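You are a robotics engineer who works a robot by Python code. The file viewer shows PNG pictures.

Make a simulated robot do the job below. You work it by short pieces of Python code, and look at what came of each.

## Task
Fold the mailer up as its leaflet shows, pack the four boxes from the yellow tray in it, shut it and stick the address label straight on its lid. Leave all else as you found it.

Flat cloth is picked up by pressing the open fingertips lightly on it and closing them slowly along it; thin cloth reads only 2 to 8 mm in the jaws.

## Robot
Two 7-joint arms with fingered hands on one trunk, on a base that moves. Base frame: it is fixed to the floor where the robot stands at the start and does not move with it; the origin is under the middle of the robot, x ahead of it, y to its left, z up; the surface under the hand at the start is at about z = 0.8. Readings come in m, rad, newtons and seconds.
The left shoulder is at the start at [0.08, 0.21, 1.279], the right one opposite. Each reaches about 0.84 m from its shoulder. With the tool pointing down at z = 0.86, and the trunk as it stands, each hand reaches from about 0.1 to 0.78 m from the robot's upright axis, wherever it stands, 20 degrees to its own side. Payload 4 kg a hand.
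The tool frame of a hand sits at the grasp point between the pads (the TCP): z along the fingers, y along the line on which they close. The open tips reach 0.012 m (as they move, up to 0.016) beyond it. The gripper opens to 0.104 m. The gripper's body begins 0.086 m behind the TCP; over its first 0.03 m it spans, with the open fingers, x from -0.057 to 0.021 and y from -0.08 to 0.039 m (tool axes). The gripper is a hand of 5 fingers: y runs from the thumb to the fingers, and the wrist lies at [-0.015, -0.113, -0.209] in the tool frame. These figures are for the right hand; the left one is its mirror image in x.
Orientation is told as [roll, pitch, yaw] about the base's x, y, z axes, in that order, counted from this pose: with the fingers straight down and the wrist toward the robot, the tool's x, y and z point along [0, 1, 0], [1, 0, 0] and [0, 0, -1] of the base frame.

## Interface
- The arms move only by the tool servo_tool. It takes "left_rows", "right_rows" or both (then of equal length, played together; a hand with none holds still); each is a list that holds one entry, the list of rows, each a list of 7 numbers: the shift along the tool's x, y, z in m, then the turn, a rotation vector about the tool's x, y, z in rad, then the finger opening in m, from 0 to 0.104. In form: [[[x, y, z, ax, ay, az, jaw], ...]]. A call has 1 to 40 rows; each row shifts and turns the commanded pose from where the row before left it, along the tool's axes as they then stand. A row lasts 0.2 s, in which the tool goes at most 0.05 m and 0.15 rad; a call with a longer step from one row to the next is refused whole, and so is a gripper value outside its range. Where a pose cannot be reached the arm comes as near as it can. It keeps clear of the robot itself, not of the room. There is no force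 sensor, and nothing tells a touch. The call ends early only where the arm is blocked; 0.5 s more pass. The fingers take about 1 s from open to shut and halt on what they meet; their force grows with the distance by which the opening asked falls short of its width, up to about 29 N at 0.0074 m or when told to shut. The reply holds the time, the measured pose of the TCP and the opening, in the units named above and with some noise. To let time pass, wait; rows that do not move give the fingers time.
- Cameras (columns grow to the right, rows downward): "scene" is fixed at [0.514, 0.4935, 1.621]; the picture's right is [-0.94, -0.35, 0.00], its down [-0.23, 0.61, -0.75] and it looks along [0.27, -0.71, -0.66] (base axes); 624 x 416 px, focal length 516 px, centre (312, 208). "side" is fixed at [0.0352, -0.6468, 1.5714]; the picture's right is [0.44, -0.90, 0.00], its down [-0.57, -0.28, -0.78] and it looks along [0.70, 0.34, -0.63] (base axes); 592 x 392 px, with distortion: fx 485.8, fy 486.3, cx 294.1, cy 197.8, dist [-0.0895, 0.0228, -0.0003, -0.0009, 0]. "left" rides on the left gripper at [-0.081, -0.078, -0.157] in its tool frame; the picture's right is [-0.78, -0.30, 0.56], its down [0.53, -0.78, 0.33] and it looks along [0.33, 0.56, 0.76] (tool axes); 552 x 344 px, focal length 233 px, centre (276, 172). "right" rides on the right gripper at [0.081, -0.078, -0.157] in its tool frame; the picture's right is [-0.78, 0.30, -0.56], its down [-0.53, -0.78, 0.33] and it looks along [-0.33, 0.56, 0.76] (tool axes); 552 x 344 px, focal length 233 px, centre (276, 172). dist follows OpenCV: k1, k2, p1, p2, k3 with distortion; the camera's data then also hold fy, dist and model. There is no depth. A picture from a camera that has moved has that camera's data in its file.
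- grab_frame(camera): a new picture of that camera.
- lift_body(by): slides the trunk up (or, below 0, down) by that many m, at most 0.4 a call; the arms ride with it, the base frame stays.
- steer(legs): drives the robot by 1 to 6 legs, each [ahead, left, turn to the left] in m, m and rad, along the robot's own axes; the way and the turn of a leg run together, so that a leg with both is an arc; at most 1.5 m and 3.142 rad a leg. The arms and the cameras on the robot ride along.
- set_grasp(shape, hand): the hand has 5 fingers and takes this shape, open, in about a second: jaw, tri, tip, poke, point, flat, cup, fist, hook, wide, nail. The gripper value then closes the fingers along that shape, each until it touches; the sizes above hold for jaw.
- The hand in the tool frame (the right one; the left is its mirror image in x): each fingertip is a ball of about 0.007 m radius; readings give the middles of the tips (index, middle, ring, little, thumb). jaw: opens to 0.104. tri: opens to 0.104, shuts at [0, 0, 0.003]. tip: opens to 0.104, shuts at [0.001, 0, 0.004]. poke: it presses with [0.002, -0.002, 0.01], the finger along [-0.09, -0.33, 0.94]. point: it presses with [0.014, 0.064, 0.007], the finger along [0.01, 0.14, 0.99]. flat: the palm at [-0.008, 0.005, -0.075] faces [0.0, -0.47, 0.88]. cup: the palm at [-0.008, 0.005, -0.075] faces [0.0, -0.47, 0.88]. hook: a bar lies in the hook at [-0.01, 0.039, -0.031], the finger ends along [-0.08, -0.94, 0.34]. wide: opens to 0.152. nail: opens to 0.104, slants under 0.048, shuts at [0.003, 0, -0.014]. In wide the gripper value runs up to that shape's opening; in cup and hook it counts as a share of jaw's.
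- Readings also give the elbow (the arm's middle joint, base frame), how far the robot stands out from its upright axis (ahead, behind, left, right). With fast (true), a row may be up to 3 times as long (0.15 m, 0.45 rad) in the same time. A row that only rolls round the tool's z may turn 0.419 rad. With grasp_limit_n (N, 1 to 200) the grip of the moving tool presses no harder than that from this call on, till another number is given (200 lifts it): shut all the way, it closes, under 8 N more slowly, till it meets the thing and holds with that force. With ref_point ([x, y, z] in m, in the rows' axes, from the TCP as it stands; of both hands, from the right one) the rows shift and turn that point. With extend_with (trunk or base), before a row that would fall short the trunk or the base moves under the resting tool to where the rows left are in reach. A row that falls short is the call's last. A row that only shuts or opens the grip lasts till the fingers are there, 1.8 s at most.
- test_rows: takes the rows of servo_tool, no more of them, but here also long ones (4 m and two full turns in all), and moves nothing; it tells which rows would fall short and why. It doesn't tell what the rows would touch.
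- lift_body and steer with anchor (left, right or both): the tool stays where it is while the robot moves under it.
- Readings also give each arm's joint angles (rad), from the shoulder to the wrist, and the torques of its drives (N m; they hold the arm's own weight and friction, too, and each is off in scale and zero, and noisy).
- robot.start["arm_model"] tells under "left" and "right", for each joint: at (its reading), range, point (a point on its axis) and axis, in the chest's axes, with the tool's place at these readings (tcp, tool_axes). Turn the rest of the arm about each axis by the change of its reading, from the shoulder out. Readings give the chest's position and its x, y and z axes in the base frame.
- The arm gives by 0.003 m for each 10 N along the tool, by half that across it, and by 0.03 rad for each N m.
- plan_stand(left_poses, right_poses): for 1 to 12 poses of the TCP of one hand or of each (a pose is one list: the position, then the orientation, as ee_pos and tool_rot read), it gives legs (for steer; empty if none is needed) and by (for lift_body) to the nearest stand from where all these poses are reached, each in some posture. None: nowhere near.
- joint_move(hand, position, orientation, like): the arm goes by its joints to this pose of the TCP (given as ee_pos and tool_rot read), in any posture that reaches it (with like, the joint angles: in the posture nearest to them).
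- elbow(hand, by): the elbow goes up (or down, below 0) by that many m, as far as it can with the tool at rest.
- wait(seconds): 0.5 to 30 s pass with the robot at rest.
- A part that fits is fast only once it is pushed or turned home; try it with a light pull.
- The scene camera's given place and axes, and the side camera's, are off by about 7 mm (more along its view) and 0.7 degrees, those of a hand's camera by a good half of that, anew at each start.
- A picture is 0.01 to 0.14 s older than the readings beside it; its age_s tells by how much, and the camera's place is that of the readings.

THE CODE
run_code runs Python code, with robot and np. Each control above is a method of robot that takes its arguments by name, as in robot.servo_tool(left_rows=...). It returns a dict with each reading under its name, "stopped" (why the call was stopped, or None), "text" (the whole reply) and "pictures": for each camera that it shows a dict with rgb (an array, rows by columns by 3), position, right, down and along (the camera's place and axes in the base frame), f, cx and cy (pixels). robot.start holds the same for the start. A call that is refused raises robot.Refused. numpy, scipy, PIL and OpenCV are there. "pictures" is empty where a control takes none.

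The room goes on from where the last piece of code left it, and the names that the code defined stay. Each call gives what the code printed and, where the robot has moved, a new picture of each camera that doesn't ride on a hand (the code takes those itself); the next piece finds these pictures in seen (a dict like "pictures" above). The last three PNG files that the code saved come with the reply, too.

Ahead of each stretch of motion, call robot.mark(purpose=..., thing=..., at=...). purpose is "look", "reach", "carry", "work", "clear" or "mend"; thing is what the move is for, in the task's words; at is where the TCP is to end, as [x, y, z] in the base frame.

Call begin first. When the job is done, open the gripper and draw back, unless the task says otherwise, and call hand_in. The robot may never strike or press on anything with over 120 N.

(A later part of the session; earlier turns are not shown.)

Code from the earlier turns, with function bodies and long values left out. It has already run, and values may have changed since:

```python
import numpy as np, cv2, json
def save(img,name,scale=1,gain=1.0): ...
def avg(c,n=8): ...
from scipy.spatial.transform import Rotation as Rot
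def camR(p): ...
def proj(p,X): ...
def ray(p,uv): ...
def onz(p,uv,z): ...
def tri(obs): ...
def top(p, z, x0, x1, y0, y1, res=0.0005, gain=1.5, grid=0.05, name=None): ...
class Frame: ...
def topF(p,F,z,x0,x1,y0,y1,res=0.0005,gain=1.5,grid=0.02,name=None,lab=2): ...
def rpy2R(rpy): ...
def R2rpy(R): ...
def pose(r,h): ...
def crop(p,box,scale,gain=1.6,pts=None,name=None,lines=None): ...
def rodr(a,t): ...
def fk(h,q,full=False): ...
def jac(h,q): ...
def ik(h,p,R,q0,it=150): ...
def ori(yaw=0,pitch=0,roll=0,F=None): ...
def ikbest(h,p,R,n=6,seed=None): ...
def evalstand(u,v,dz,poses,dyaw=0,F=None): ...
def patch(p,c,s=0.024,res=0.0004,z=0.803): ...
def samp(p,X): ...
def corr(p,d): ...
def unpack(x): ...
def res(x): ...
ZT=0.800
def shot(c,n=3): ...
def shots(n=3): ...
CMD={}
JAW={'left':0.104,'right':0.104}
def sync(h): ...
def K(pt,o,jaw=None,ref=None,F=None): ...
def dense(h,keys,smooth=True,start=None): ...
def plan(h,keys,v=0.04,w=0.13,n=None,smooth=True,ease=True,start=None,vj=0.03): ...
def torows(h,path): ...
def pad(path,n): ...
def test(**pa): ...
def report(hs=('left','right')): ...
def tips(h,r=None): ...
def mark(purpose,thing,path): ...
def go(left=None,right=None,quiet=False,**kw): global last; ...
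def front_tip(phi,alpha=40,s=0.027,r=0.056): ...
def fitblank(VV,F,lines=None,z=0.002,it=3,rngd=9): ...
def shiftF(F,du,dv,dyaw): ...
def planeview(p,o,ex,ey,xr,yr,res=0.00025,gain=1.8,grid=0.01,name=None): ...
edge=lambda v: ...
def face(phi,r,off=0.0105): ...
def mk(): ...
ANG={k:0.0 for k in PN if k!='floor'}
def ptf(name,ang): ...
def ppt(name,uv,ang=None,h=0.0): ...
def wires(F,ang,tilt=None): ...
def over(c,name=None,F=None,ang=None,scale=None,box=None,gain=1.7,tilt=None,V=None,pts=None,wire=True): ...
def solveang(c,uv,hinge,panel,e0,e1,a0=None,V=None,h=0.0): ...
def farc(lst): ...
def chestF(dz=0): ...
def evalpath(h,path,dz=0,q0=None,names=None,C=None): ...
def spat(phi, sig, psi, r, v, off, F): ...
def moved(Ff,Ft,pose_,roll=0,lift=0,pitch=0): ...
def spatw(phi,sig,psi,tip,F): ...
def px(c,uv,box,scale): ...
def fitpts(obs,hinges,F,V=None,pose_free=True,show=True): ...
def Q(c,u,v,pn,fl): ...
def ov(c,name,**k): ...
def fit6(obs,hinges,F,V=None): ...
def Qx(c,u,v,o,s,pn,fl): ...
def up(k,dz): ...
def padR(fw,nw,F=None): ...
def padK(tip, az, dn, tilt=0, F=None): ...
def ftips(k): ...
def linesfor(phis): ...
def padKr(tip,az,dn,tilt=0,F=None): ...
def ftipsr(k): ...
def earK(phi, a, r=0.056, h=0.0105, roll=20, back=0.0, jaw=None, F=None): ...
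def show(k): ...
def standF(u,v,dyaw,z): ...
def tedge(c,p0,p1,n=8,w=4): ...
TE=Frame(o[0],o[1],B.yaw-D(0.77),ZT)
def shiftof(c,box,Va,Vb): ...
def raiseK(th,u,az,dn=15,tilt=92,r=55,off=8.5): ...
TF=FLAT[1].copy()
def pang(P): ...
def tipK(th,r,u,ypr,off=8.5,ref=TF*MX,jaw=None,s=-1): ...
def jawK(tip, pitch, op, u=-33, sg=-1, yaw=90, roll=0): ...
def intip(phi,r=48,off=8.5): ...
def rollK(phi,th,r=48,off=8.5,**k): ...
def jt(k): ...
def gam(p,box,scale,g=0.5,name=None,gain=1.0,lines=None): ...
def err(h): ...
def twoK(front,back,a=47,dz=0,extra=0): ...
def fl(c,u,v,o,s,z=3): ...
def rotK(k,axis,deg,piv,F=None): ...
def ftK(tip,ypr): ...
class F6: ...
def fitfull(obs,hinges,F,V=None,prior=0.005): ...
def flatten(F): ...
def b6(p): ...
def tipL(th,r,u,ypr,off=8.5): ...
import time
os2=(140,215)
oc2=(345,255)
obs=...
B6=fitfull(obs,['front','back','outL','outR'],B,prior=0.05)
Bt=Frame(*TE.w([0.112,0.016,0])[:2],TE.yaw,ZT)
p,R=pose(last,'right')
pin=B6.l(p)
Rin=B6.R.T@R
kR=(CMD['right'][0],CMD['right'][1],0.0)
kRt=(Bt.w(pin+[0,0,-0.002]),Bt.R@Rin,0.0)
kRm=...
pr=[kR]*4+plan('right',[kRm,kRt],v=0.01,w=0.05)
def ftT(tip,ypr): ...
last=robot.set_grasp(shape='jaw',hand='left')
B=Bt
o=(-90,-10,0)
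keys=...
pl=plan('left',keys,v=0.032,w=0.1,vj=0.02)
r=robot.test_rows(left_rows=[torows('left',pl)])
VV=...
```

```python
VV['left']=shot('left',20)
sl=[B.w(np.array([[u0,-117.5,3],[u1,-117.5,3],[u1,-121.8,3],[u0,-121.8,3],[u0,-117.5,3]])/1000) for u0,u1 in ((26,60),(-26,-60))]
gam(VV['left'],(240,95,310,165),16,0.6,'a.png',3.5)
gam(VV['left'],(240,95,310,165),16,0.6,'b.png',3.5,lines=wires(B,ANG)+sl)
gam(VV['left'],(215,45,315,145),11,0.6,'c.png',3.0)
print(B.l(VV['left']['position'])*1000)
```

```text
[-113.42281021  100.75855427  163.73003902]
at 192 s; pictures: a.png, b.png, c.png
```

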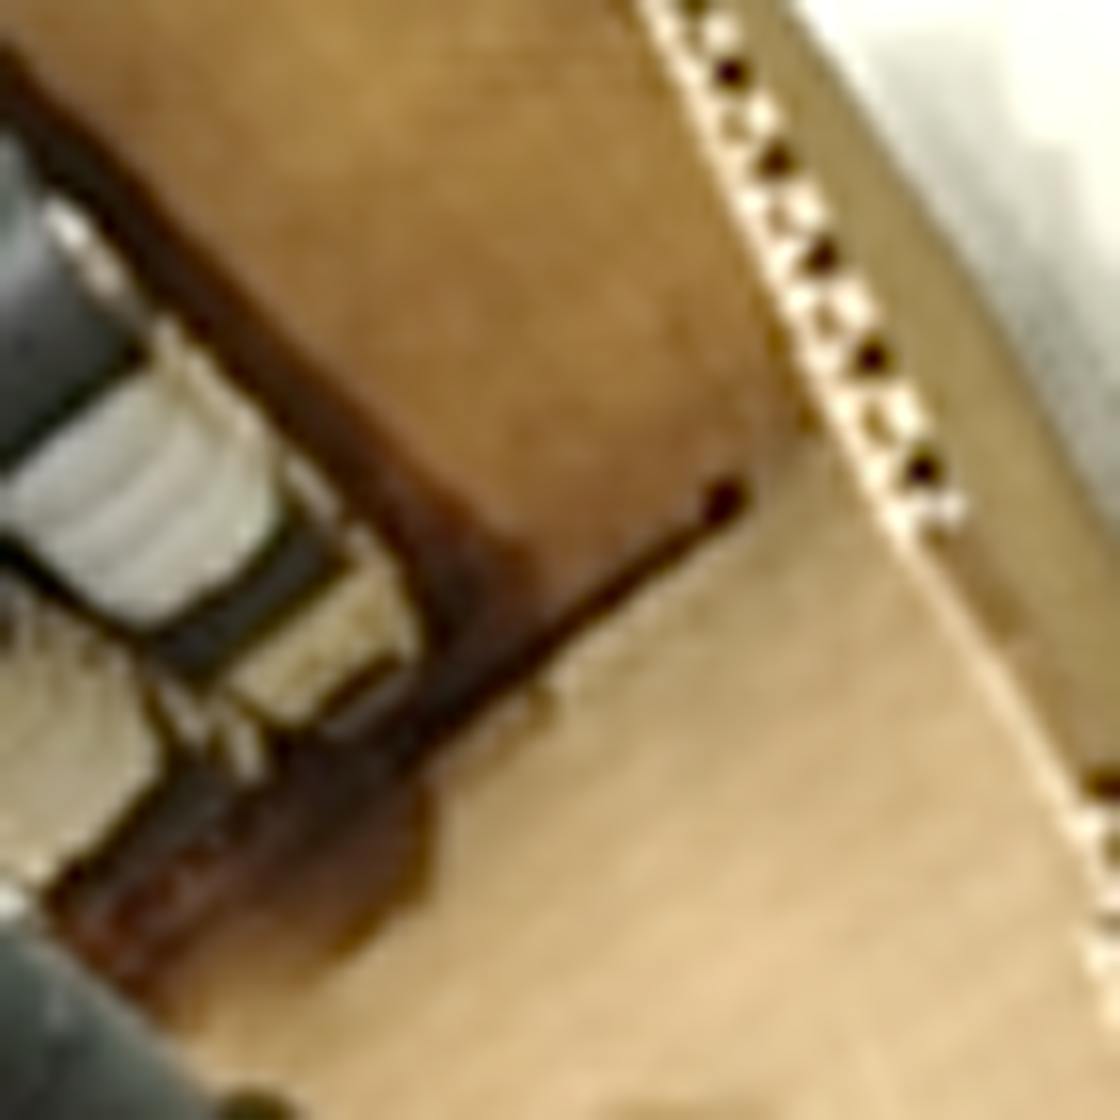

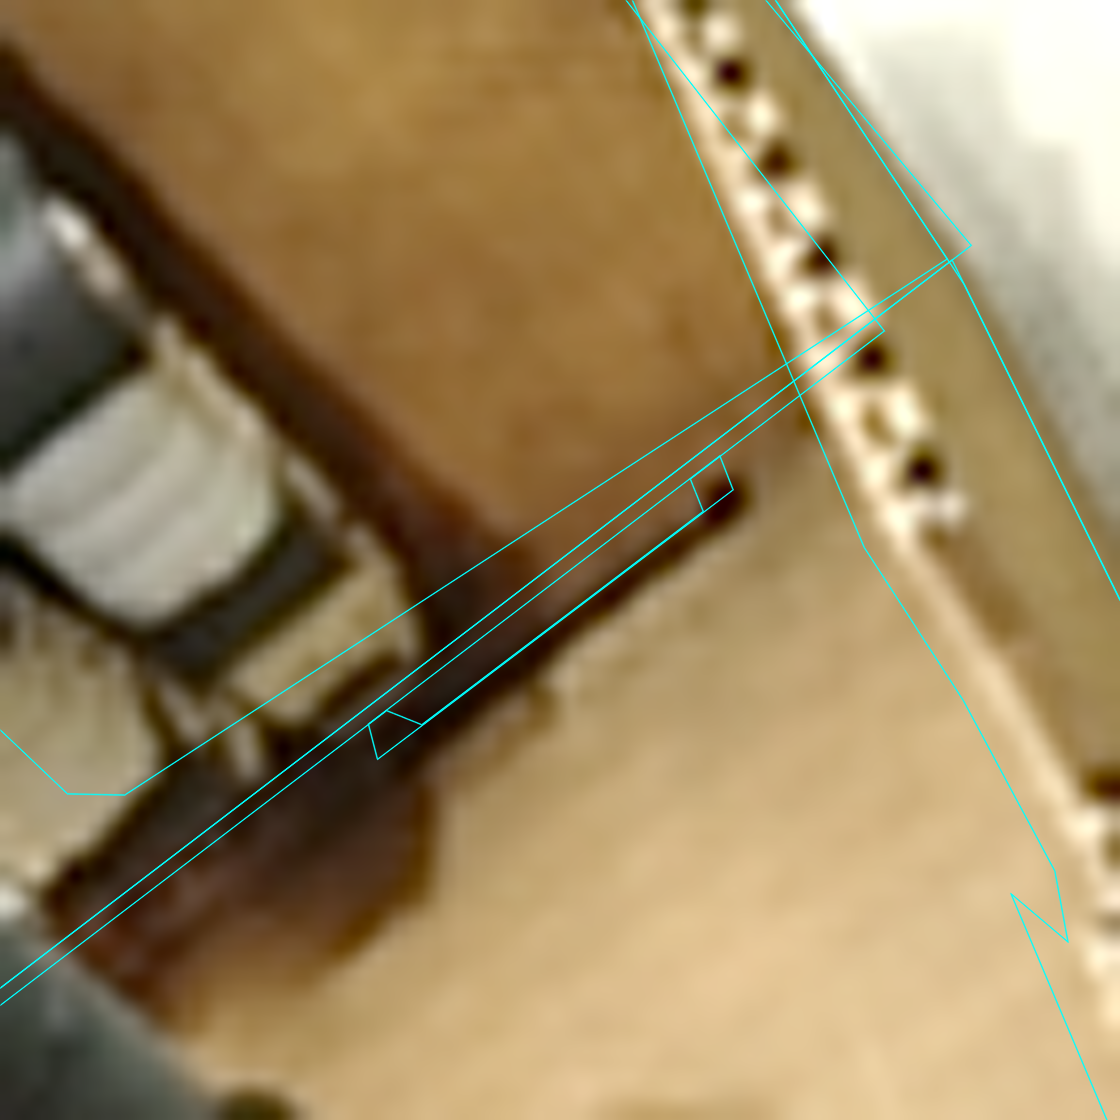

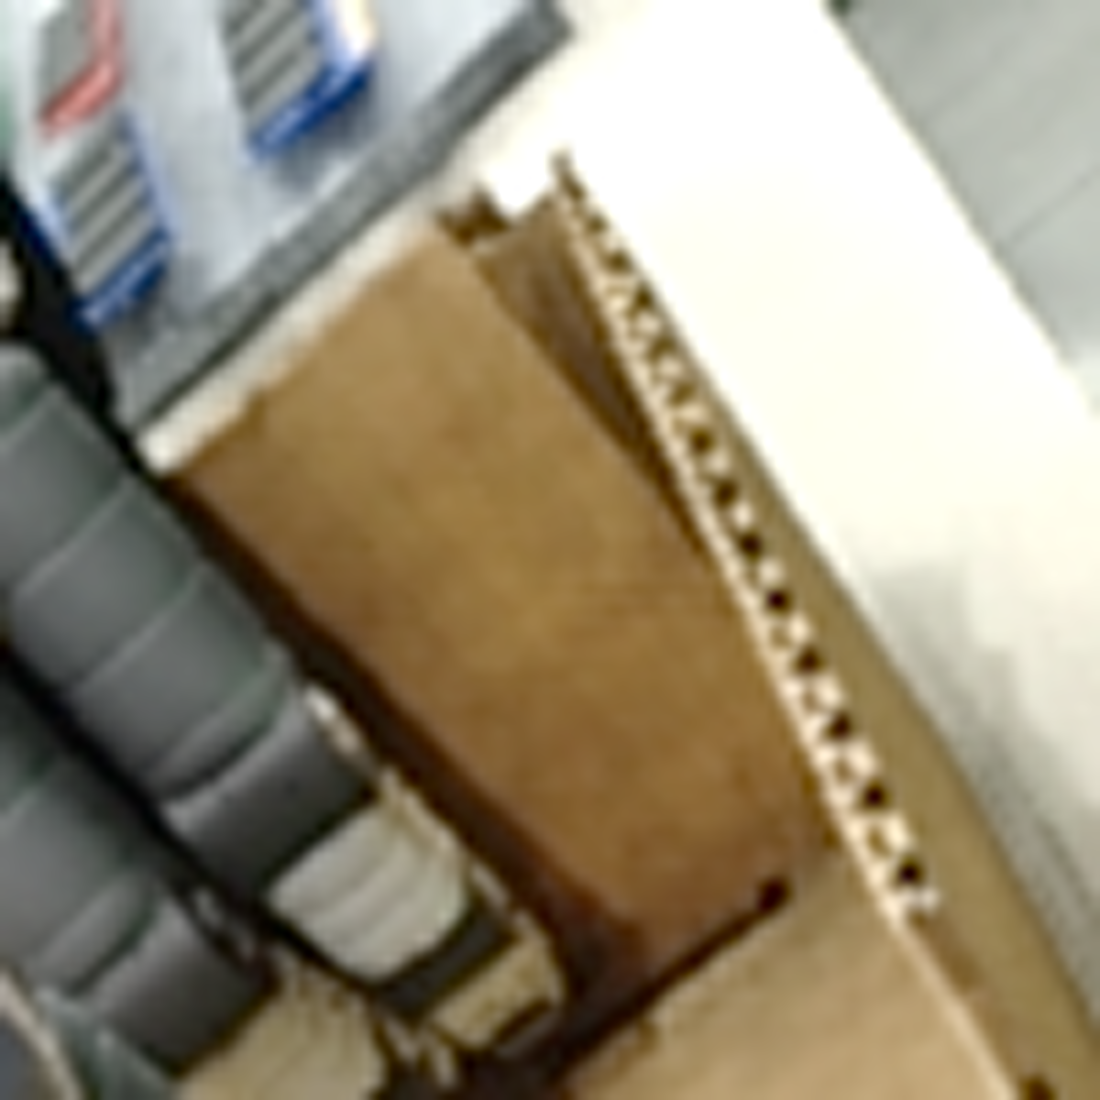

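```python
pl=plan('left',[K((-0.028,-0.006,0.008),o)],v=0.006,ease=False)
kR=(CMD['right'][0],CMD['right'][1],0.0)
pr=plan('right',[up(kR,-0.007)],v=0.003,ease=False); pr=pr+[pr[-1]]
mark('work','tabs of the right inner panel',pr); go(left=pl,right=pr); print((B.l(tips('right'))*1000).round(1))
V1=shot('left',10); gam(V1,(240,95,310,165),14,0.6,'a.png',3.5)
k2=(kR[0]+np.array([0,0,0.001]),kR[1],0.034)
pr=plan('right',[k2],v=0.004,vj=0.012,ease=False)
go(right=pr); time.sleep(0.8); print((B.l(tips('right'))*1000).round(1))
VV=shots(6); gam(VV['left'],(240,95,310,165),14,0.6,'b.png',3.5); gam(VV['left'],(165,0,335,170),7,0.6,'c.png',3.0)
```

```text
t 193.4 chest z 1.2789
left tcp [-29.6  -8.3  13.1] ypr [-90.2 -10.3  -0.2] err [-1.6 -2.3  5.1] [-0.3  0.2 -0.2] gap 0.0001 q [ 0.74  0.97 -1.97  1.37  1.9  -0.65 -1.3 ] tau [0.15, 4.05, -0.14, -0.89, -1.34, 0.3, -0.43]
right tcp [ -23.8 -127.9   20.4] ypr [98.9 -8.6 -0.1] err [ 2.4 -1.9  6.4] [ 0.6 -0.3 -0.1] gap 0.0142 q [ 0.85  1.06 -1.98  1.31  2.06 -0.87 -1.59] tau [-1.63, 5.6, -0.39, -0.31, -1.06, 0.18, -0.14]
[[ -32.7 -113.5   19.5]
 [ -15.5 -112.    21.5]
 [   1.4 -111.3   23.1]
 [  17.5 -110.1   34. ]
 [ -24.3 -132.    20.9]]
t 194.8 chest z 1.2787
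left tcp [-29.5  -8.   11.8] ypr [-90.1 -10.3  -0.1] err [-1.5 -2.   3.8] [-0.3  0.1 -0.1] gap 0.0001 q [ 0.74  0.98 -1.97  1.38  1.9  -0.64 -1.3 ] tau [0.2, 4.77, -0.12, -0.1, -1.39, -0.06, -0.42]
right tcp [ -24.2 -126.9   18. ] ypr [98.8 -8.2  0.2] err [ 2.  -0.9 -4. ] [ 0.2 -0.1 -0.2] gap 0.0287 q [ 0.85  1.07 -1.98  1.32  2.05 -0.87 -1.57] tau [0.16, 10.31, 4.06, 2.85, 0.44, -0.05, 0.08]
[[ -34.3 -102.6   17.2]
 [ -15.4 -102.2   18.4]
 [  -1.3 -101.8   21.4]
 [  15.6 -100.9   33.1]
 [ -23.9 -139.9   14.6]]
at 195 s; pictures: scene, side, a.png, b.png, c.png
```

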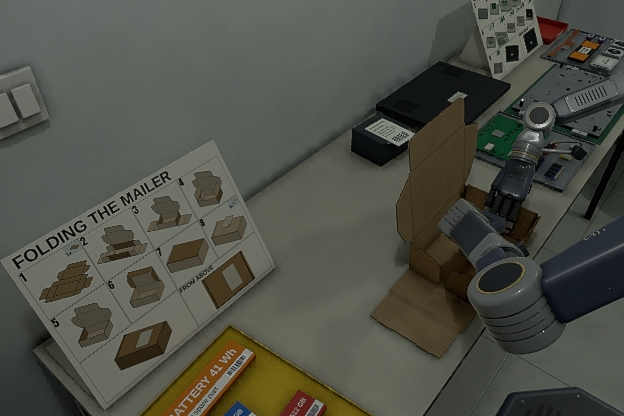

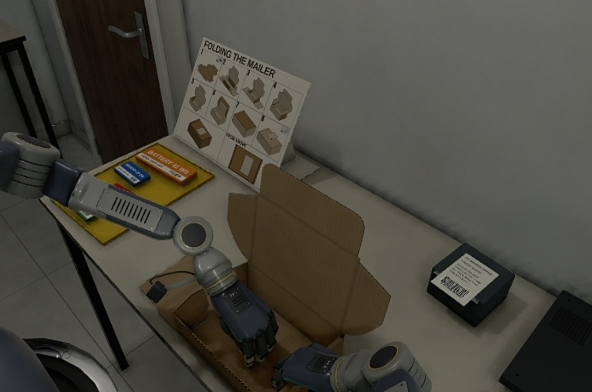

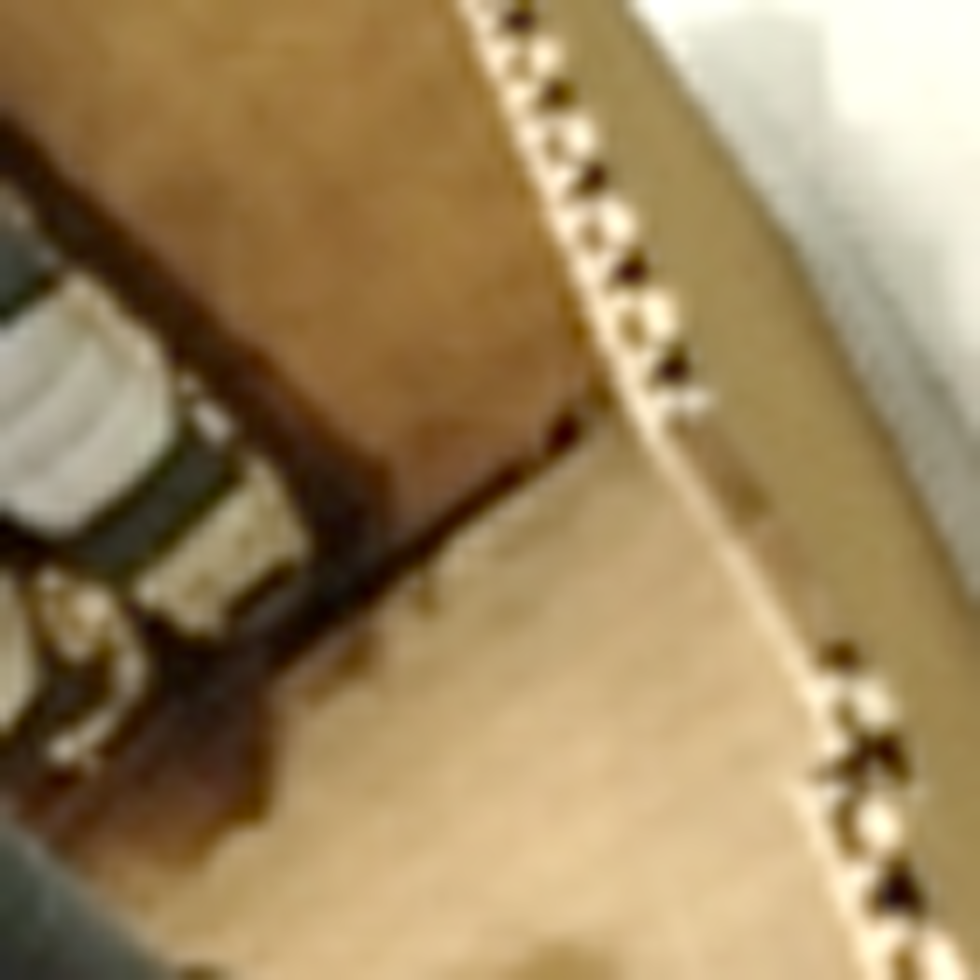

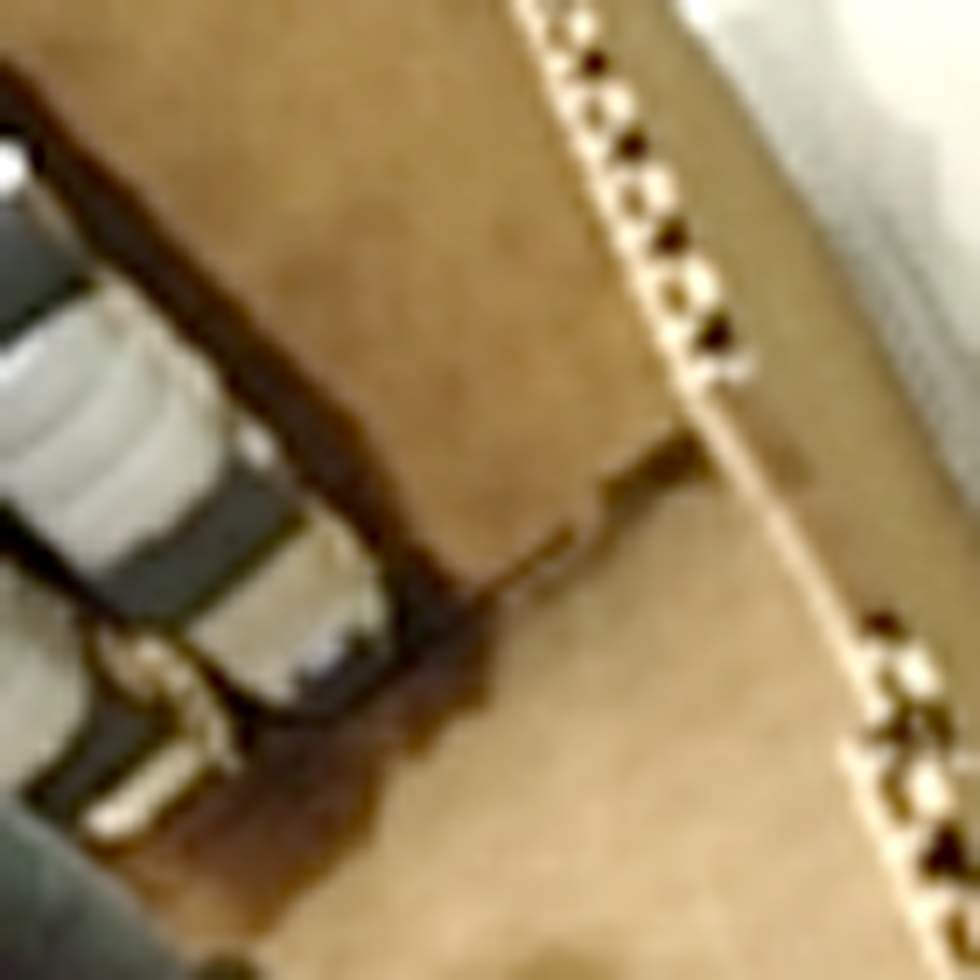

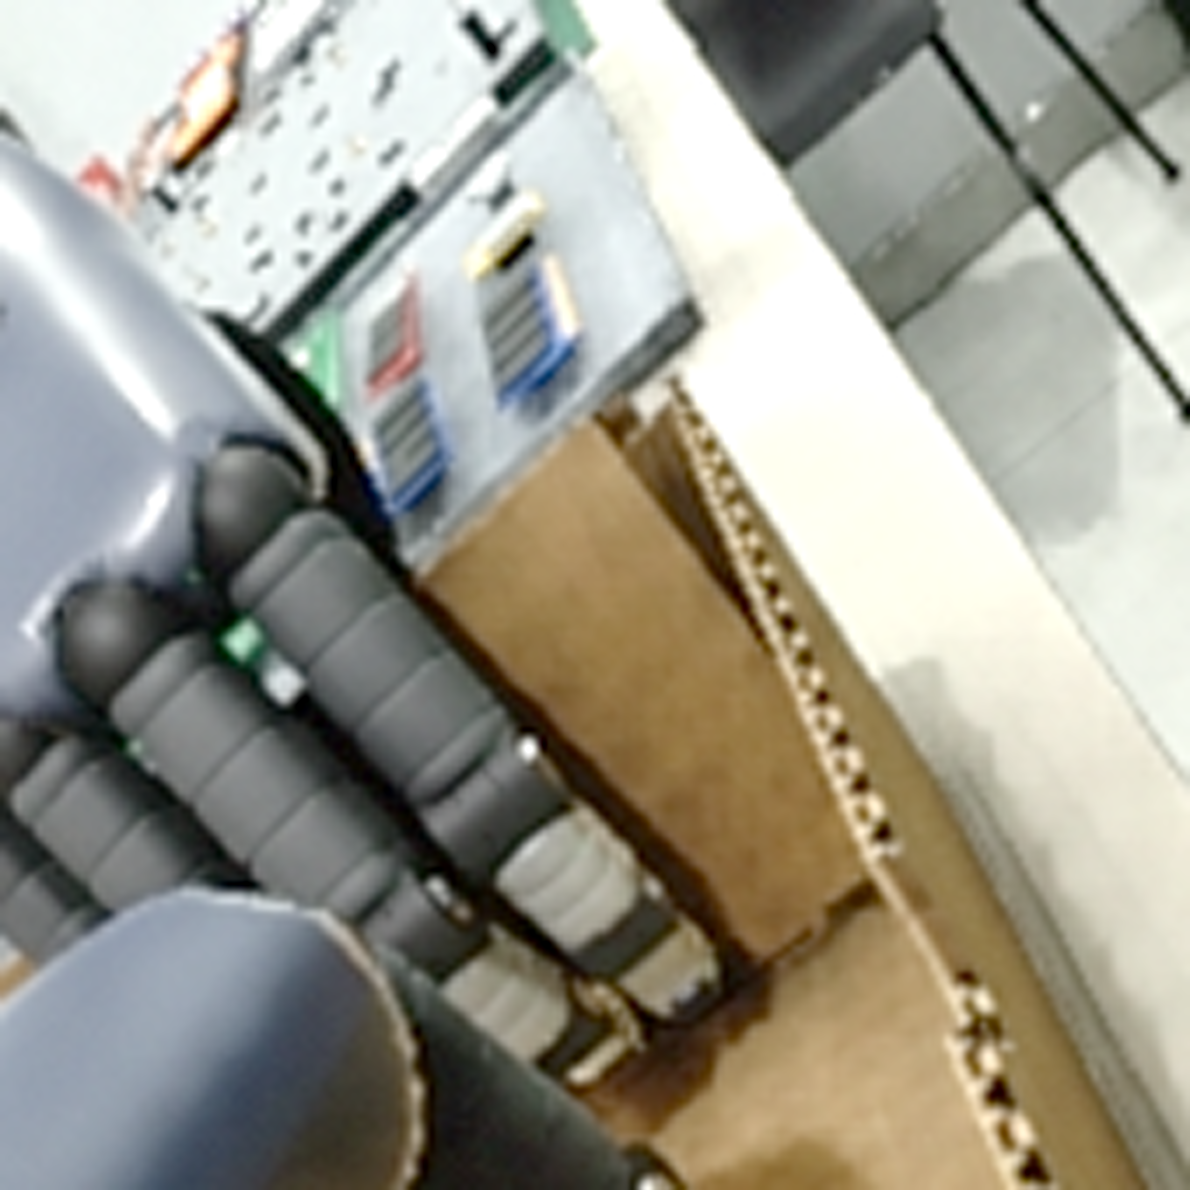

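```python
import time
VV=shots(3)
report()
print(ANG)
ov('side','s.png'); ov('scene','c.png'); ov('left','l.png')
```

```text
left tcp [-29.5  -8.   11.8] ypr [-90.1 -10.3  -0.1] err [-1.5 -2.   3.8] [-0.3  0.1 -0.1] gap 0.0001 q [ 0.74  0.98 -1.97  1.38  1.9  -0.64 -1.3 ] tau [0.2, 4.77, -0.12, -0.1, -1.39, -0.06, -0.42]
right tcp [ -24.2 -126.9   18. ] ypr [98.8 -8.2  0.2] err [ 2.  -0.9 -4. ] [ 0.2 -0.1 -0.2] gap 0.0287 q [ 0.85  1.07 -1.98  1.32  2.05 -0.87 -1.57] tau [0.16, 10.31, 4.06, 2.85, 0.44, -0.05, 0.08]
{'front': 84.6, 'back': 85.3, 'lid': -7.7, 'tuck': 0, 'efL': 75, 'ebL': 78.3, 'outL': 0, 'spL': 0.0, 'inL': 0.0, 'dL': 9.6, 'efR': 90, 'ebR': 90, 'outR': 90, 'spR': 90, 'inR': 90, 'dR': 1.8}
at 195 s; pictures: s.png, c.png, l.png
```

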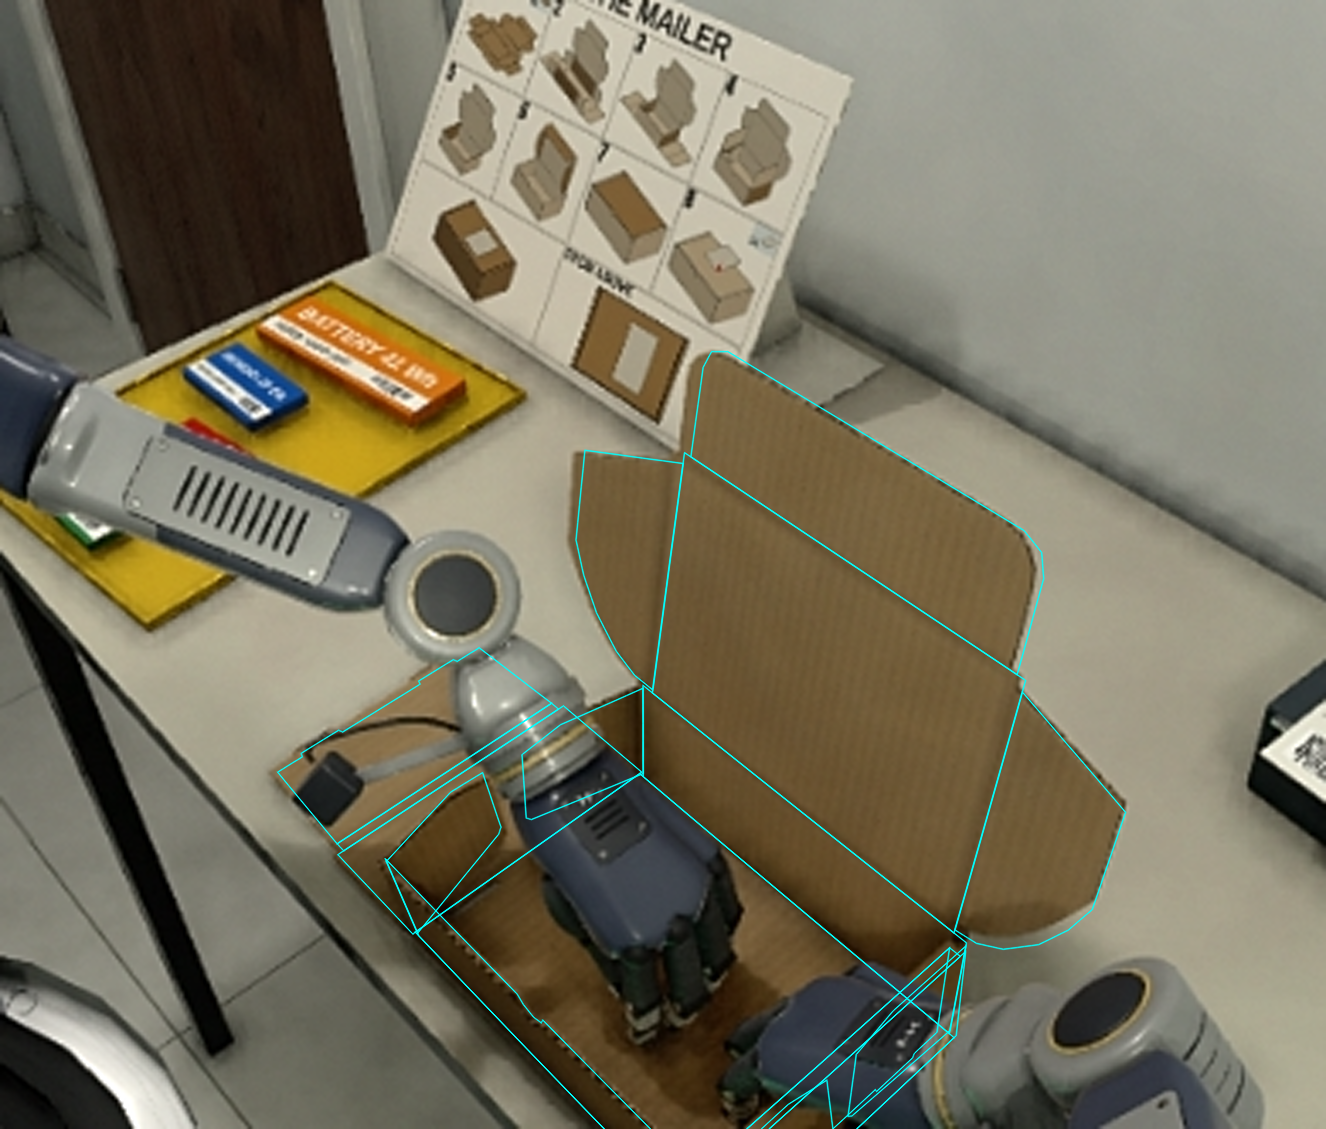

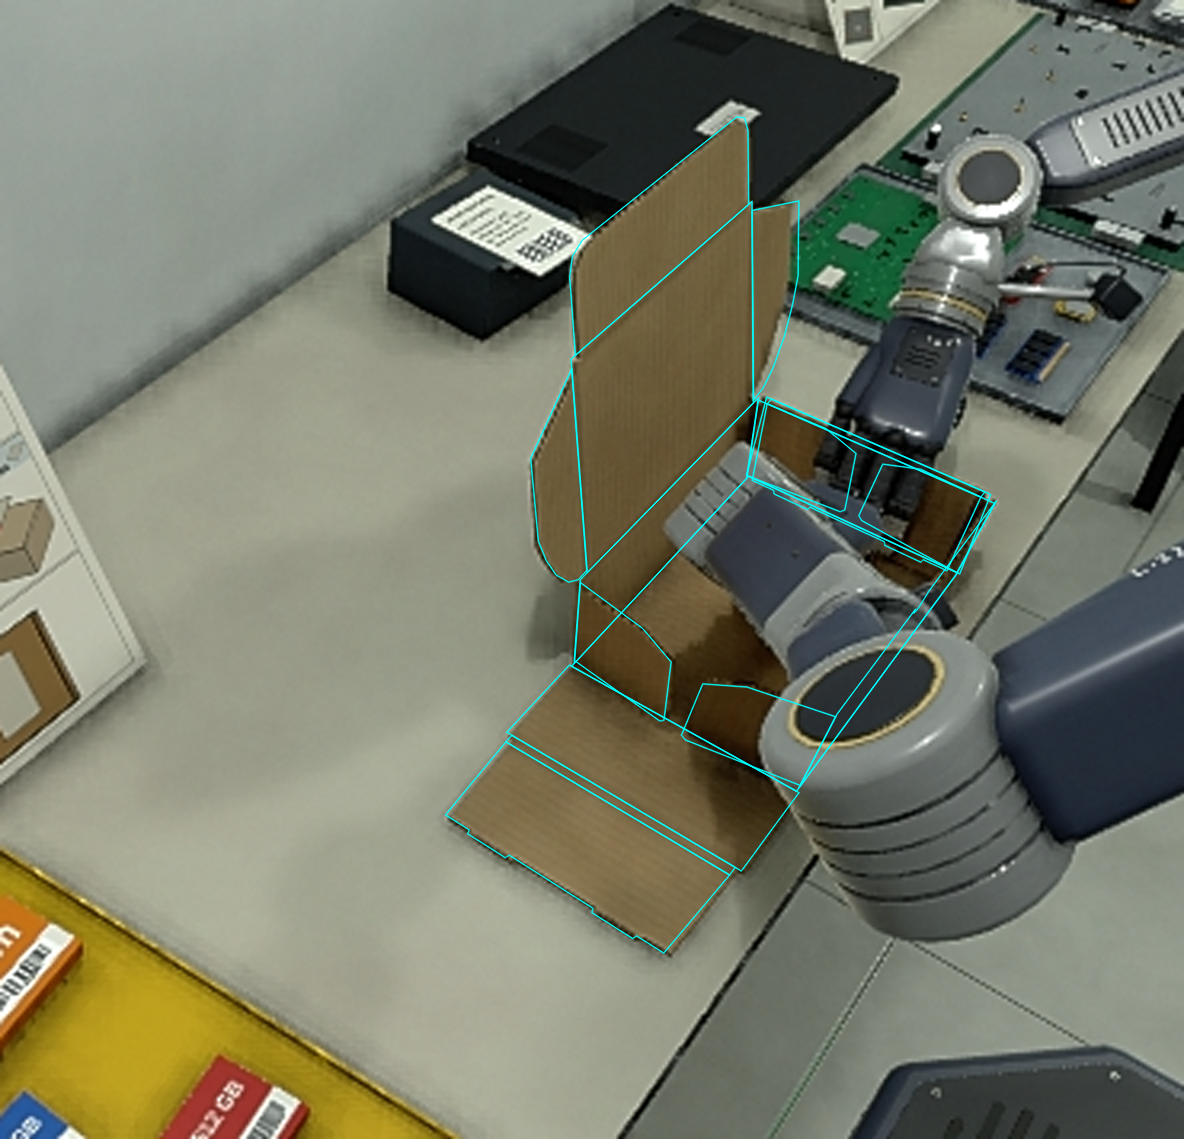

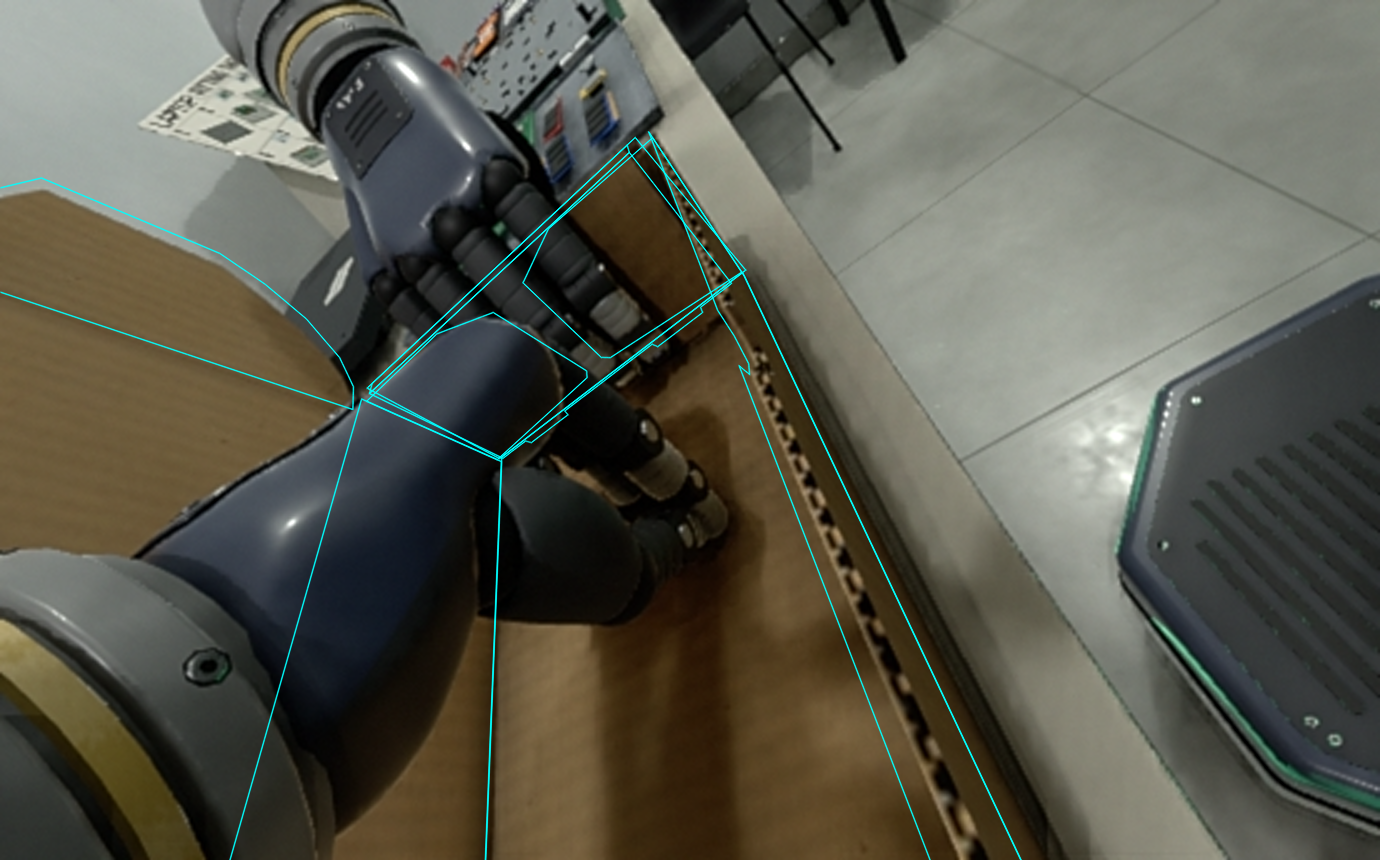

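```python
gam(VV['left'],(210,40,320,170),9,0.6,'l.png',2.5)
gam(VV['right'],(0,0,552,344),2.5,0.7,'r.png',1.6)
gam(VV['scene'],(450,165,560,265),11,0.7,'c.png',1.6)
print((B.l(tips('right'))*1000).round(1)); print((B.l(tips('left'))*1000).round(1))
```

```text
[[ -34.3 -102.6   17.2]
 [ -15.4 -102.2   18.4]
 [  -1.3 -101.8   21.4]
 [  15.6 -100.9   33.1]
 [ -23.9 -139.9   14.6]]
[[-36.6 -11.6   8.6]
 [-21.2 -10.3   9.5]
 [ -1.7 -12.   11.5]
 [ 13.2 -11.8  24.3]
 [-27.9 -10.1  12.1]]
at 195 s; pictures: l.png, r.png, c.png
```

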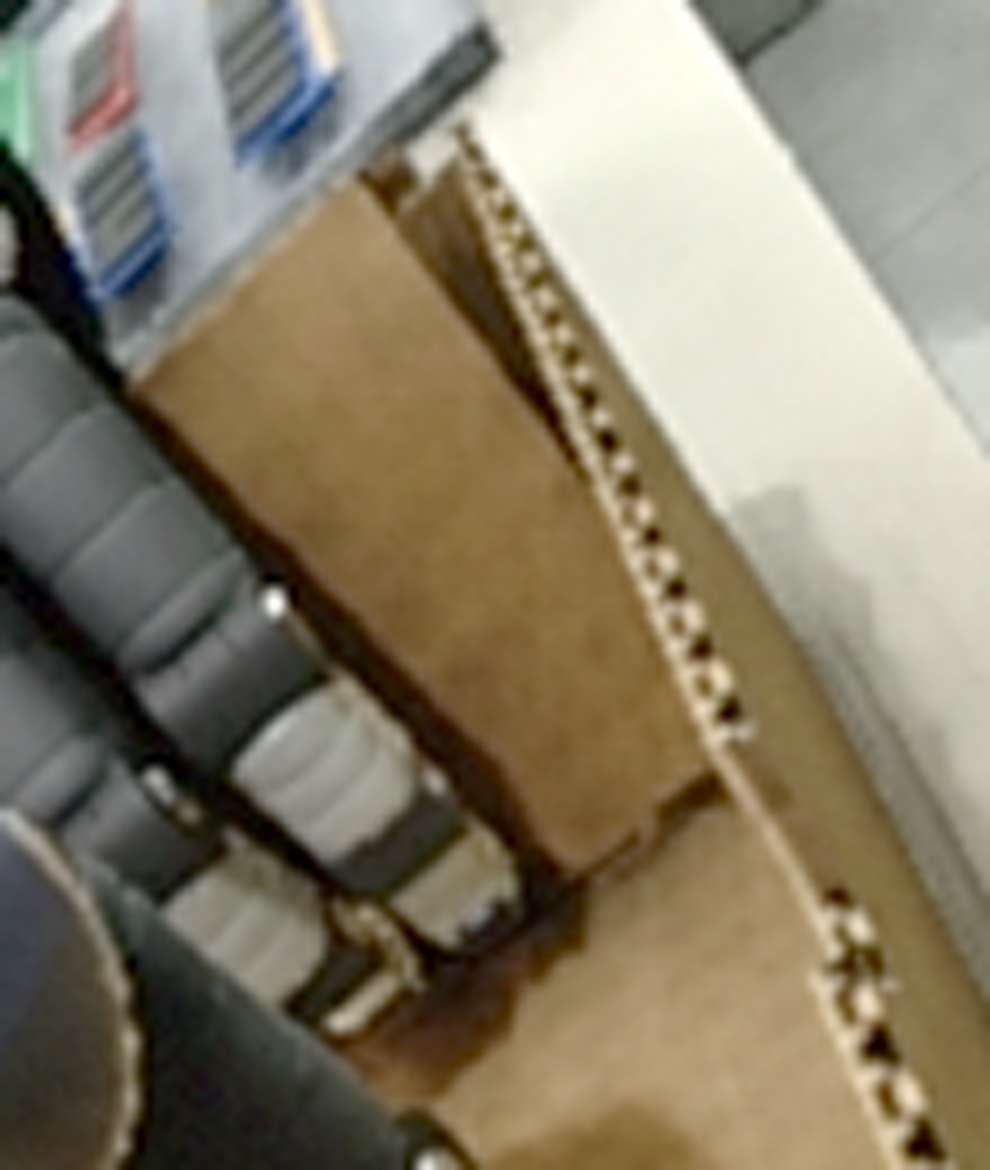

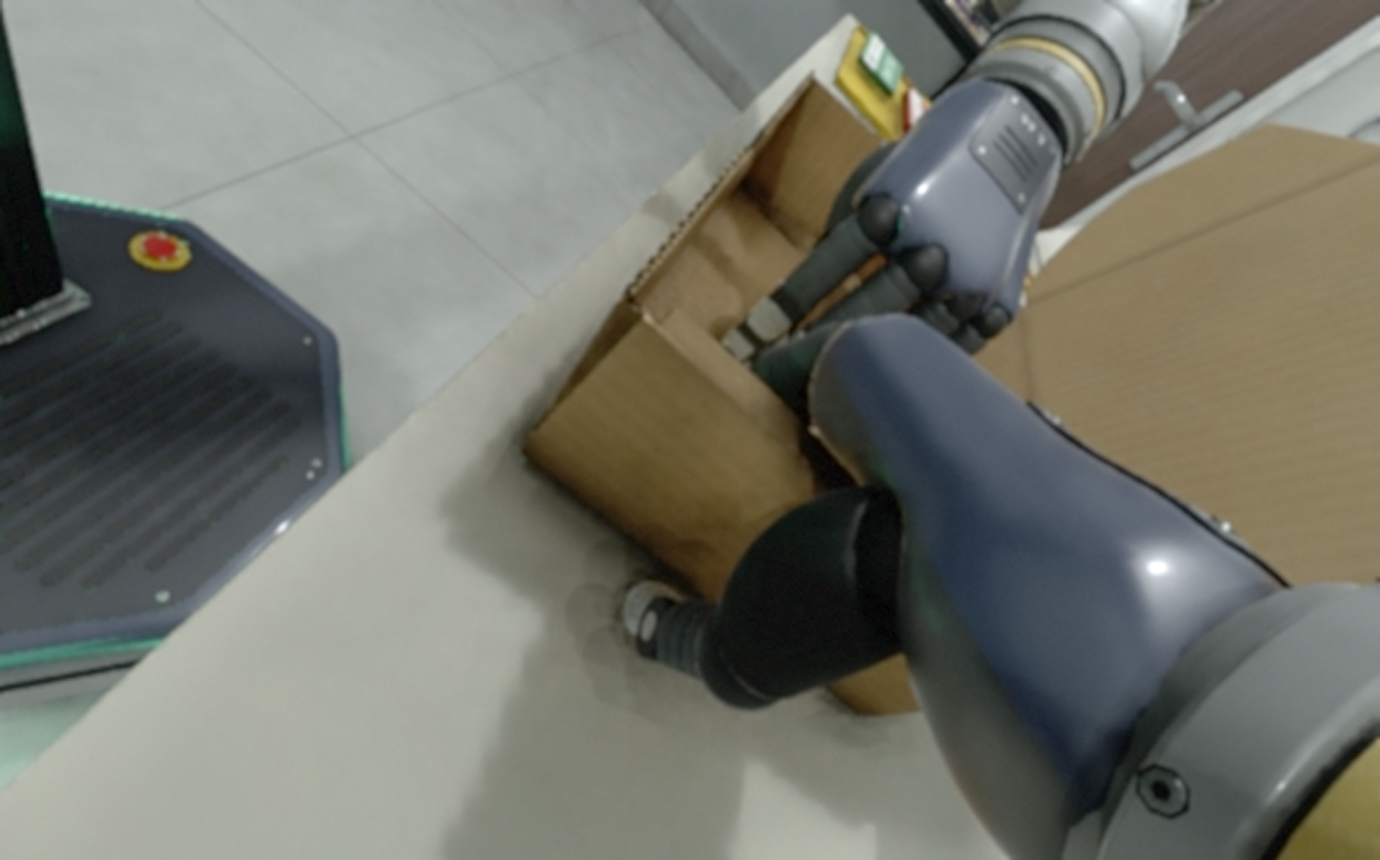

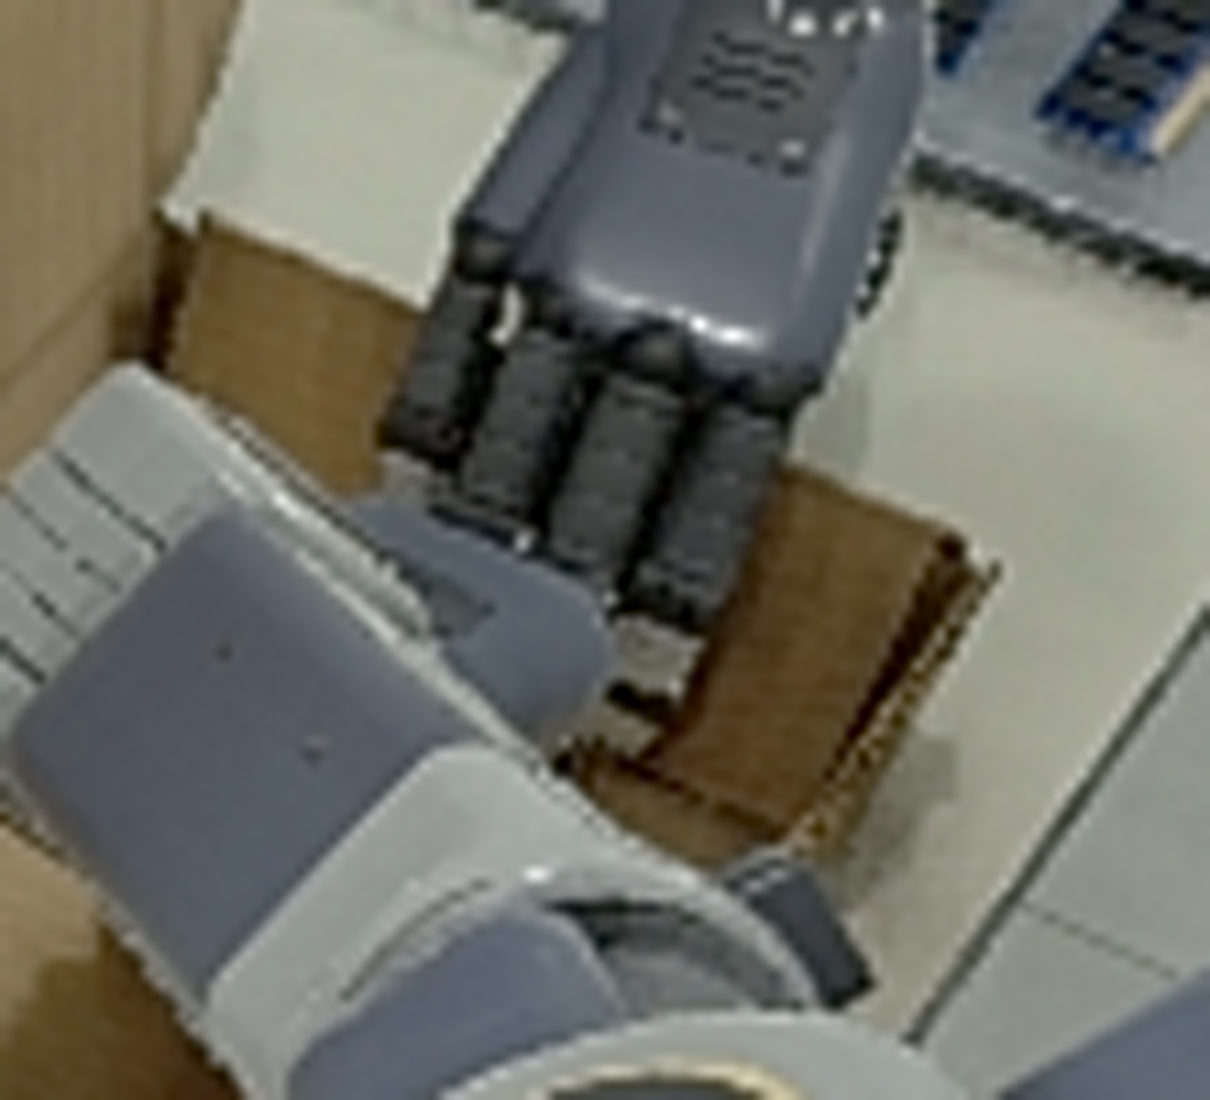

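```python
VV=shots(8)
gam(VV['right'],(235,100,300,160),18,0.8,'r.png',1.6)
gam(VV['left'],(255,105,305,150),22,0.6,'l.png',3.2)
for c in ('left','right'): print(c,(B.l(VV[c]['position'])*1000).round(1))
gam(VV['side'],(200,280,380,392),7,0.7,'s.png',1.6)
```

```text
left [-114.1   99.   154.8]
right [ -87.  -233.   162.3]
at 195 s; pictures: r.png, l.png, s.png
```

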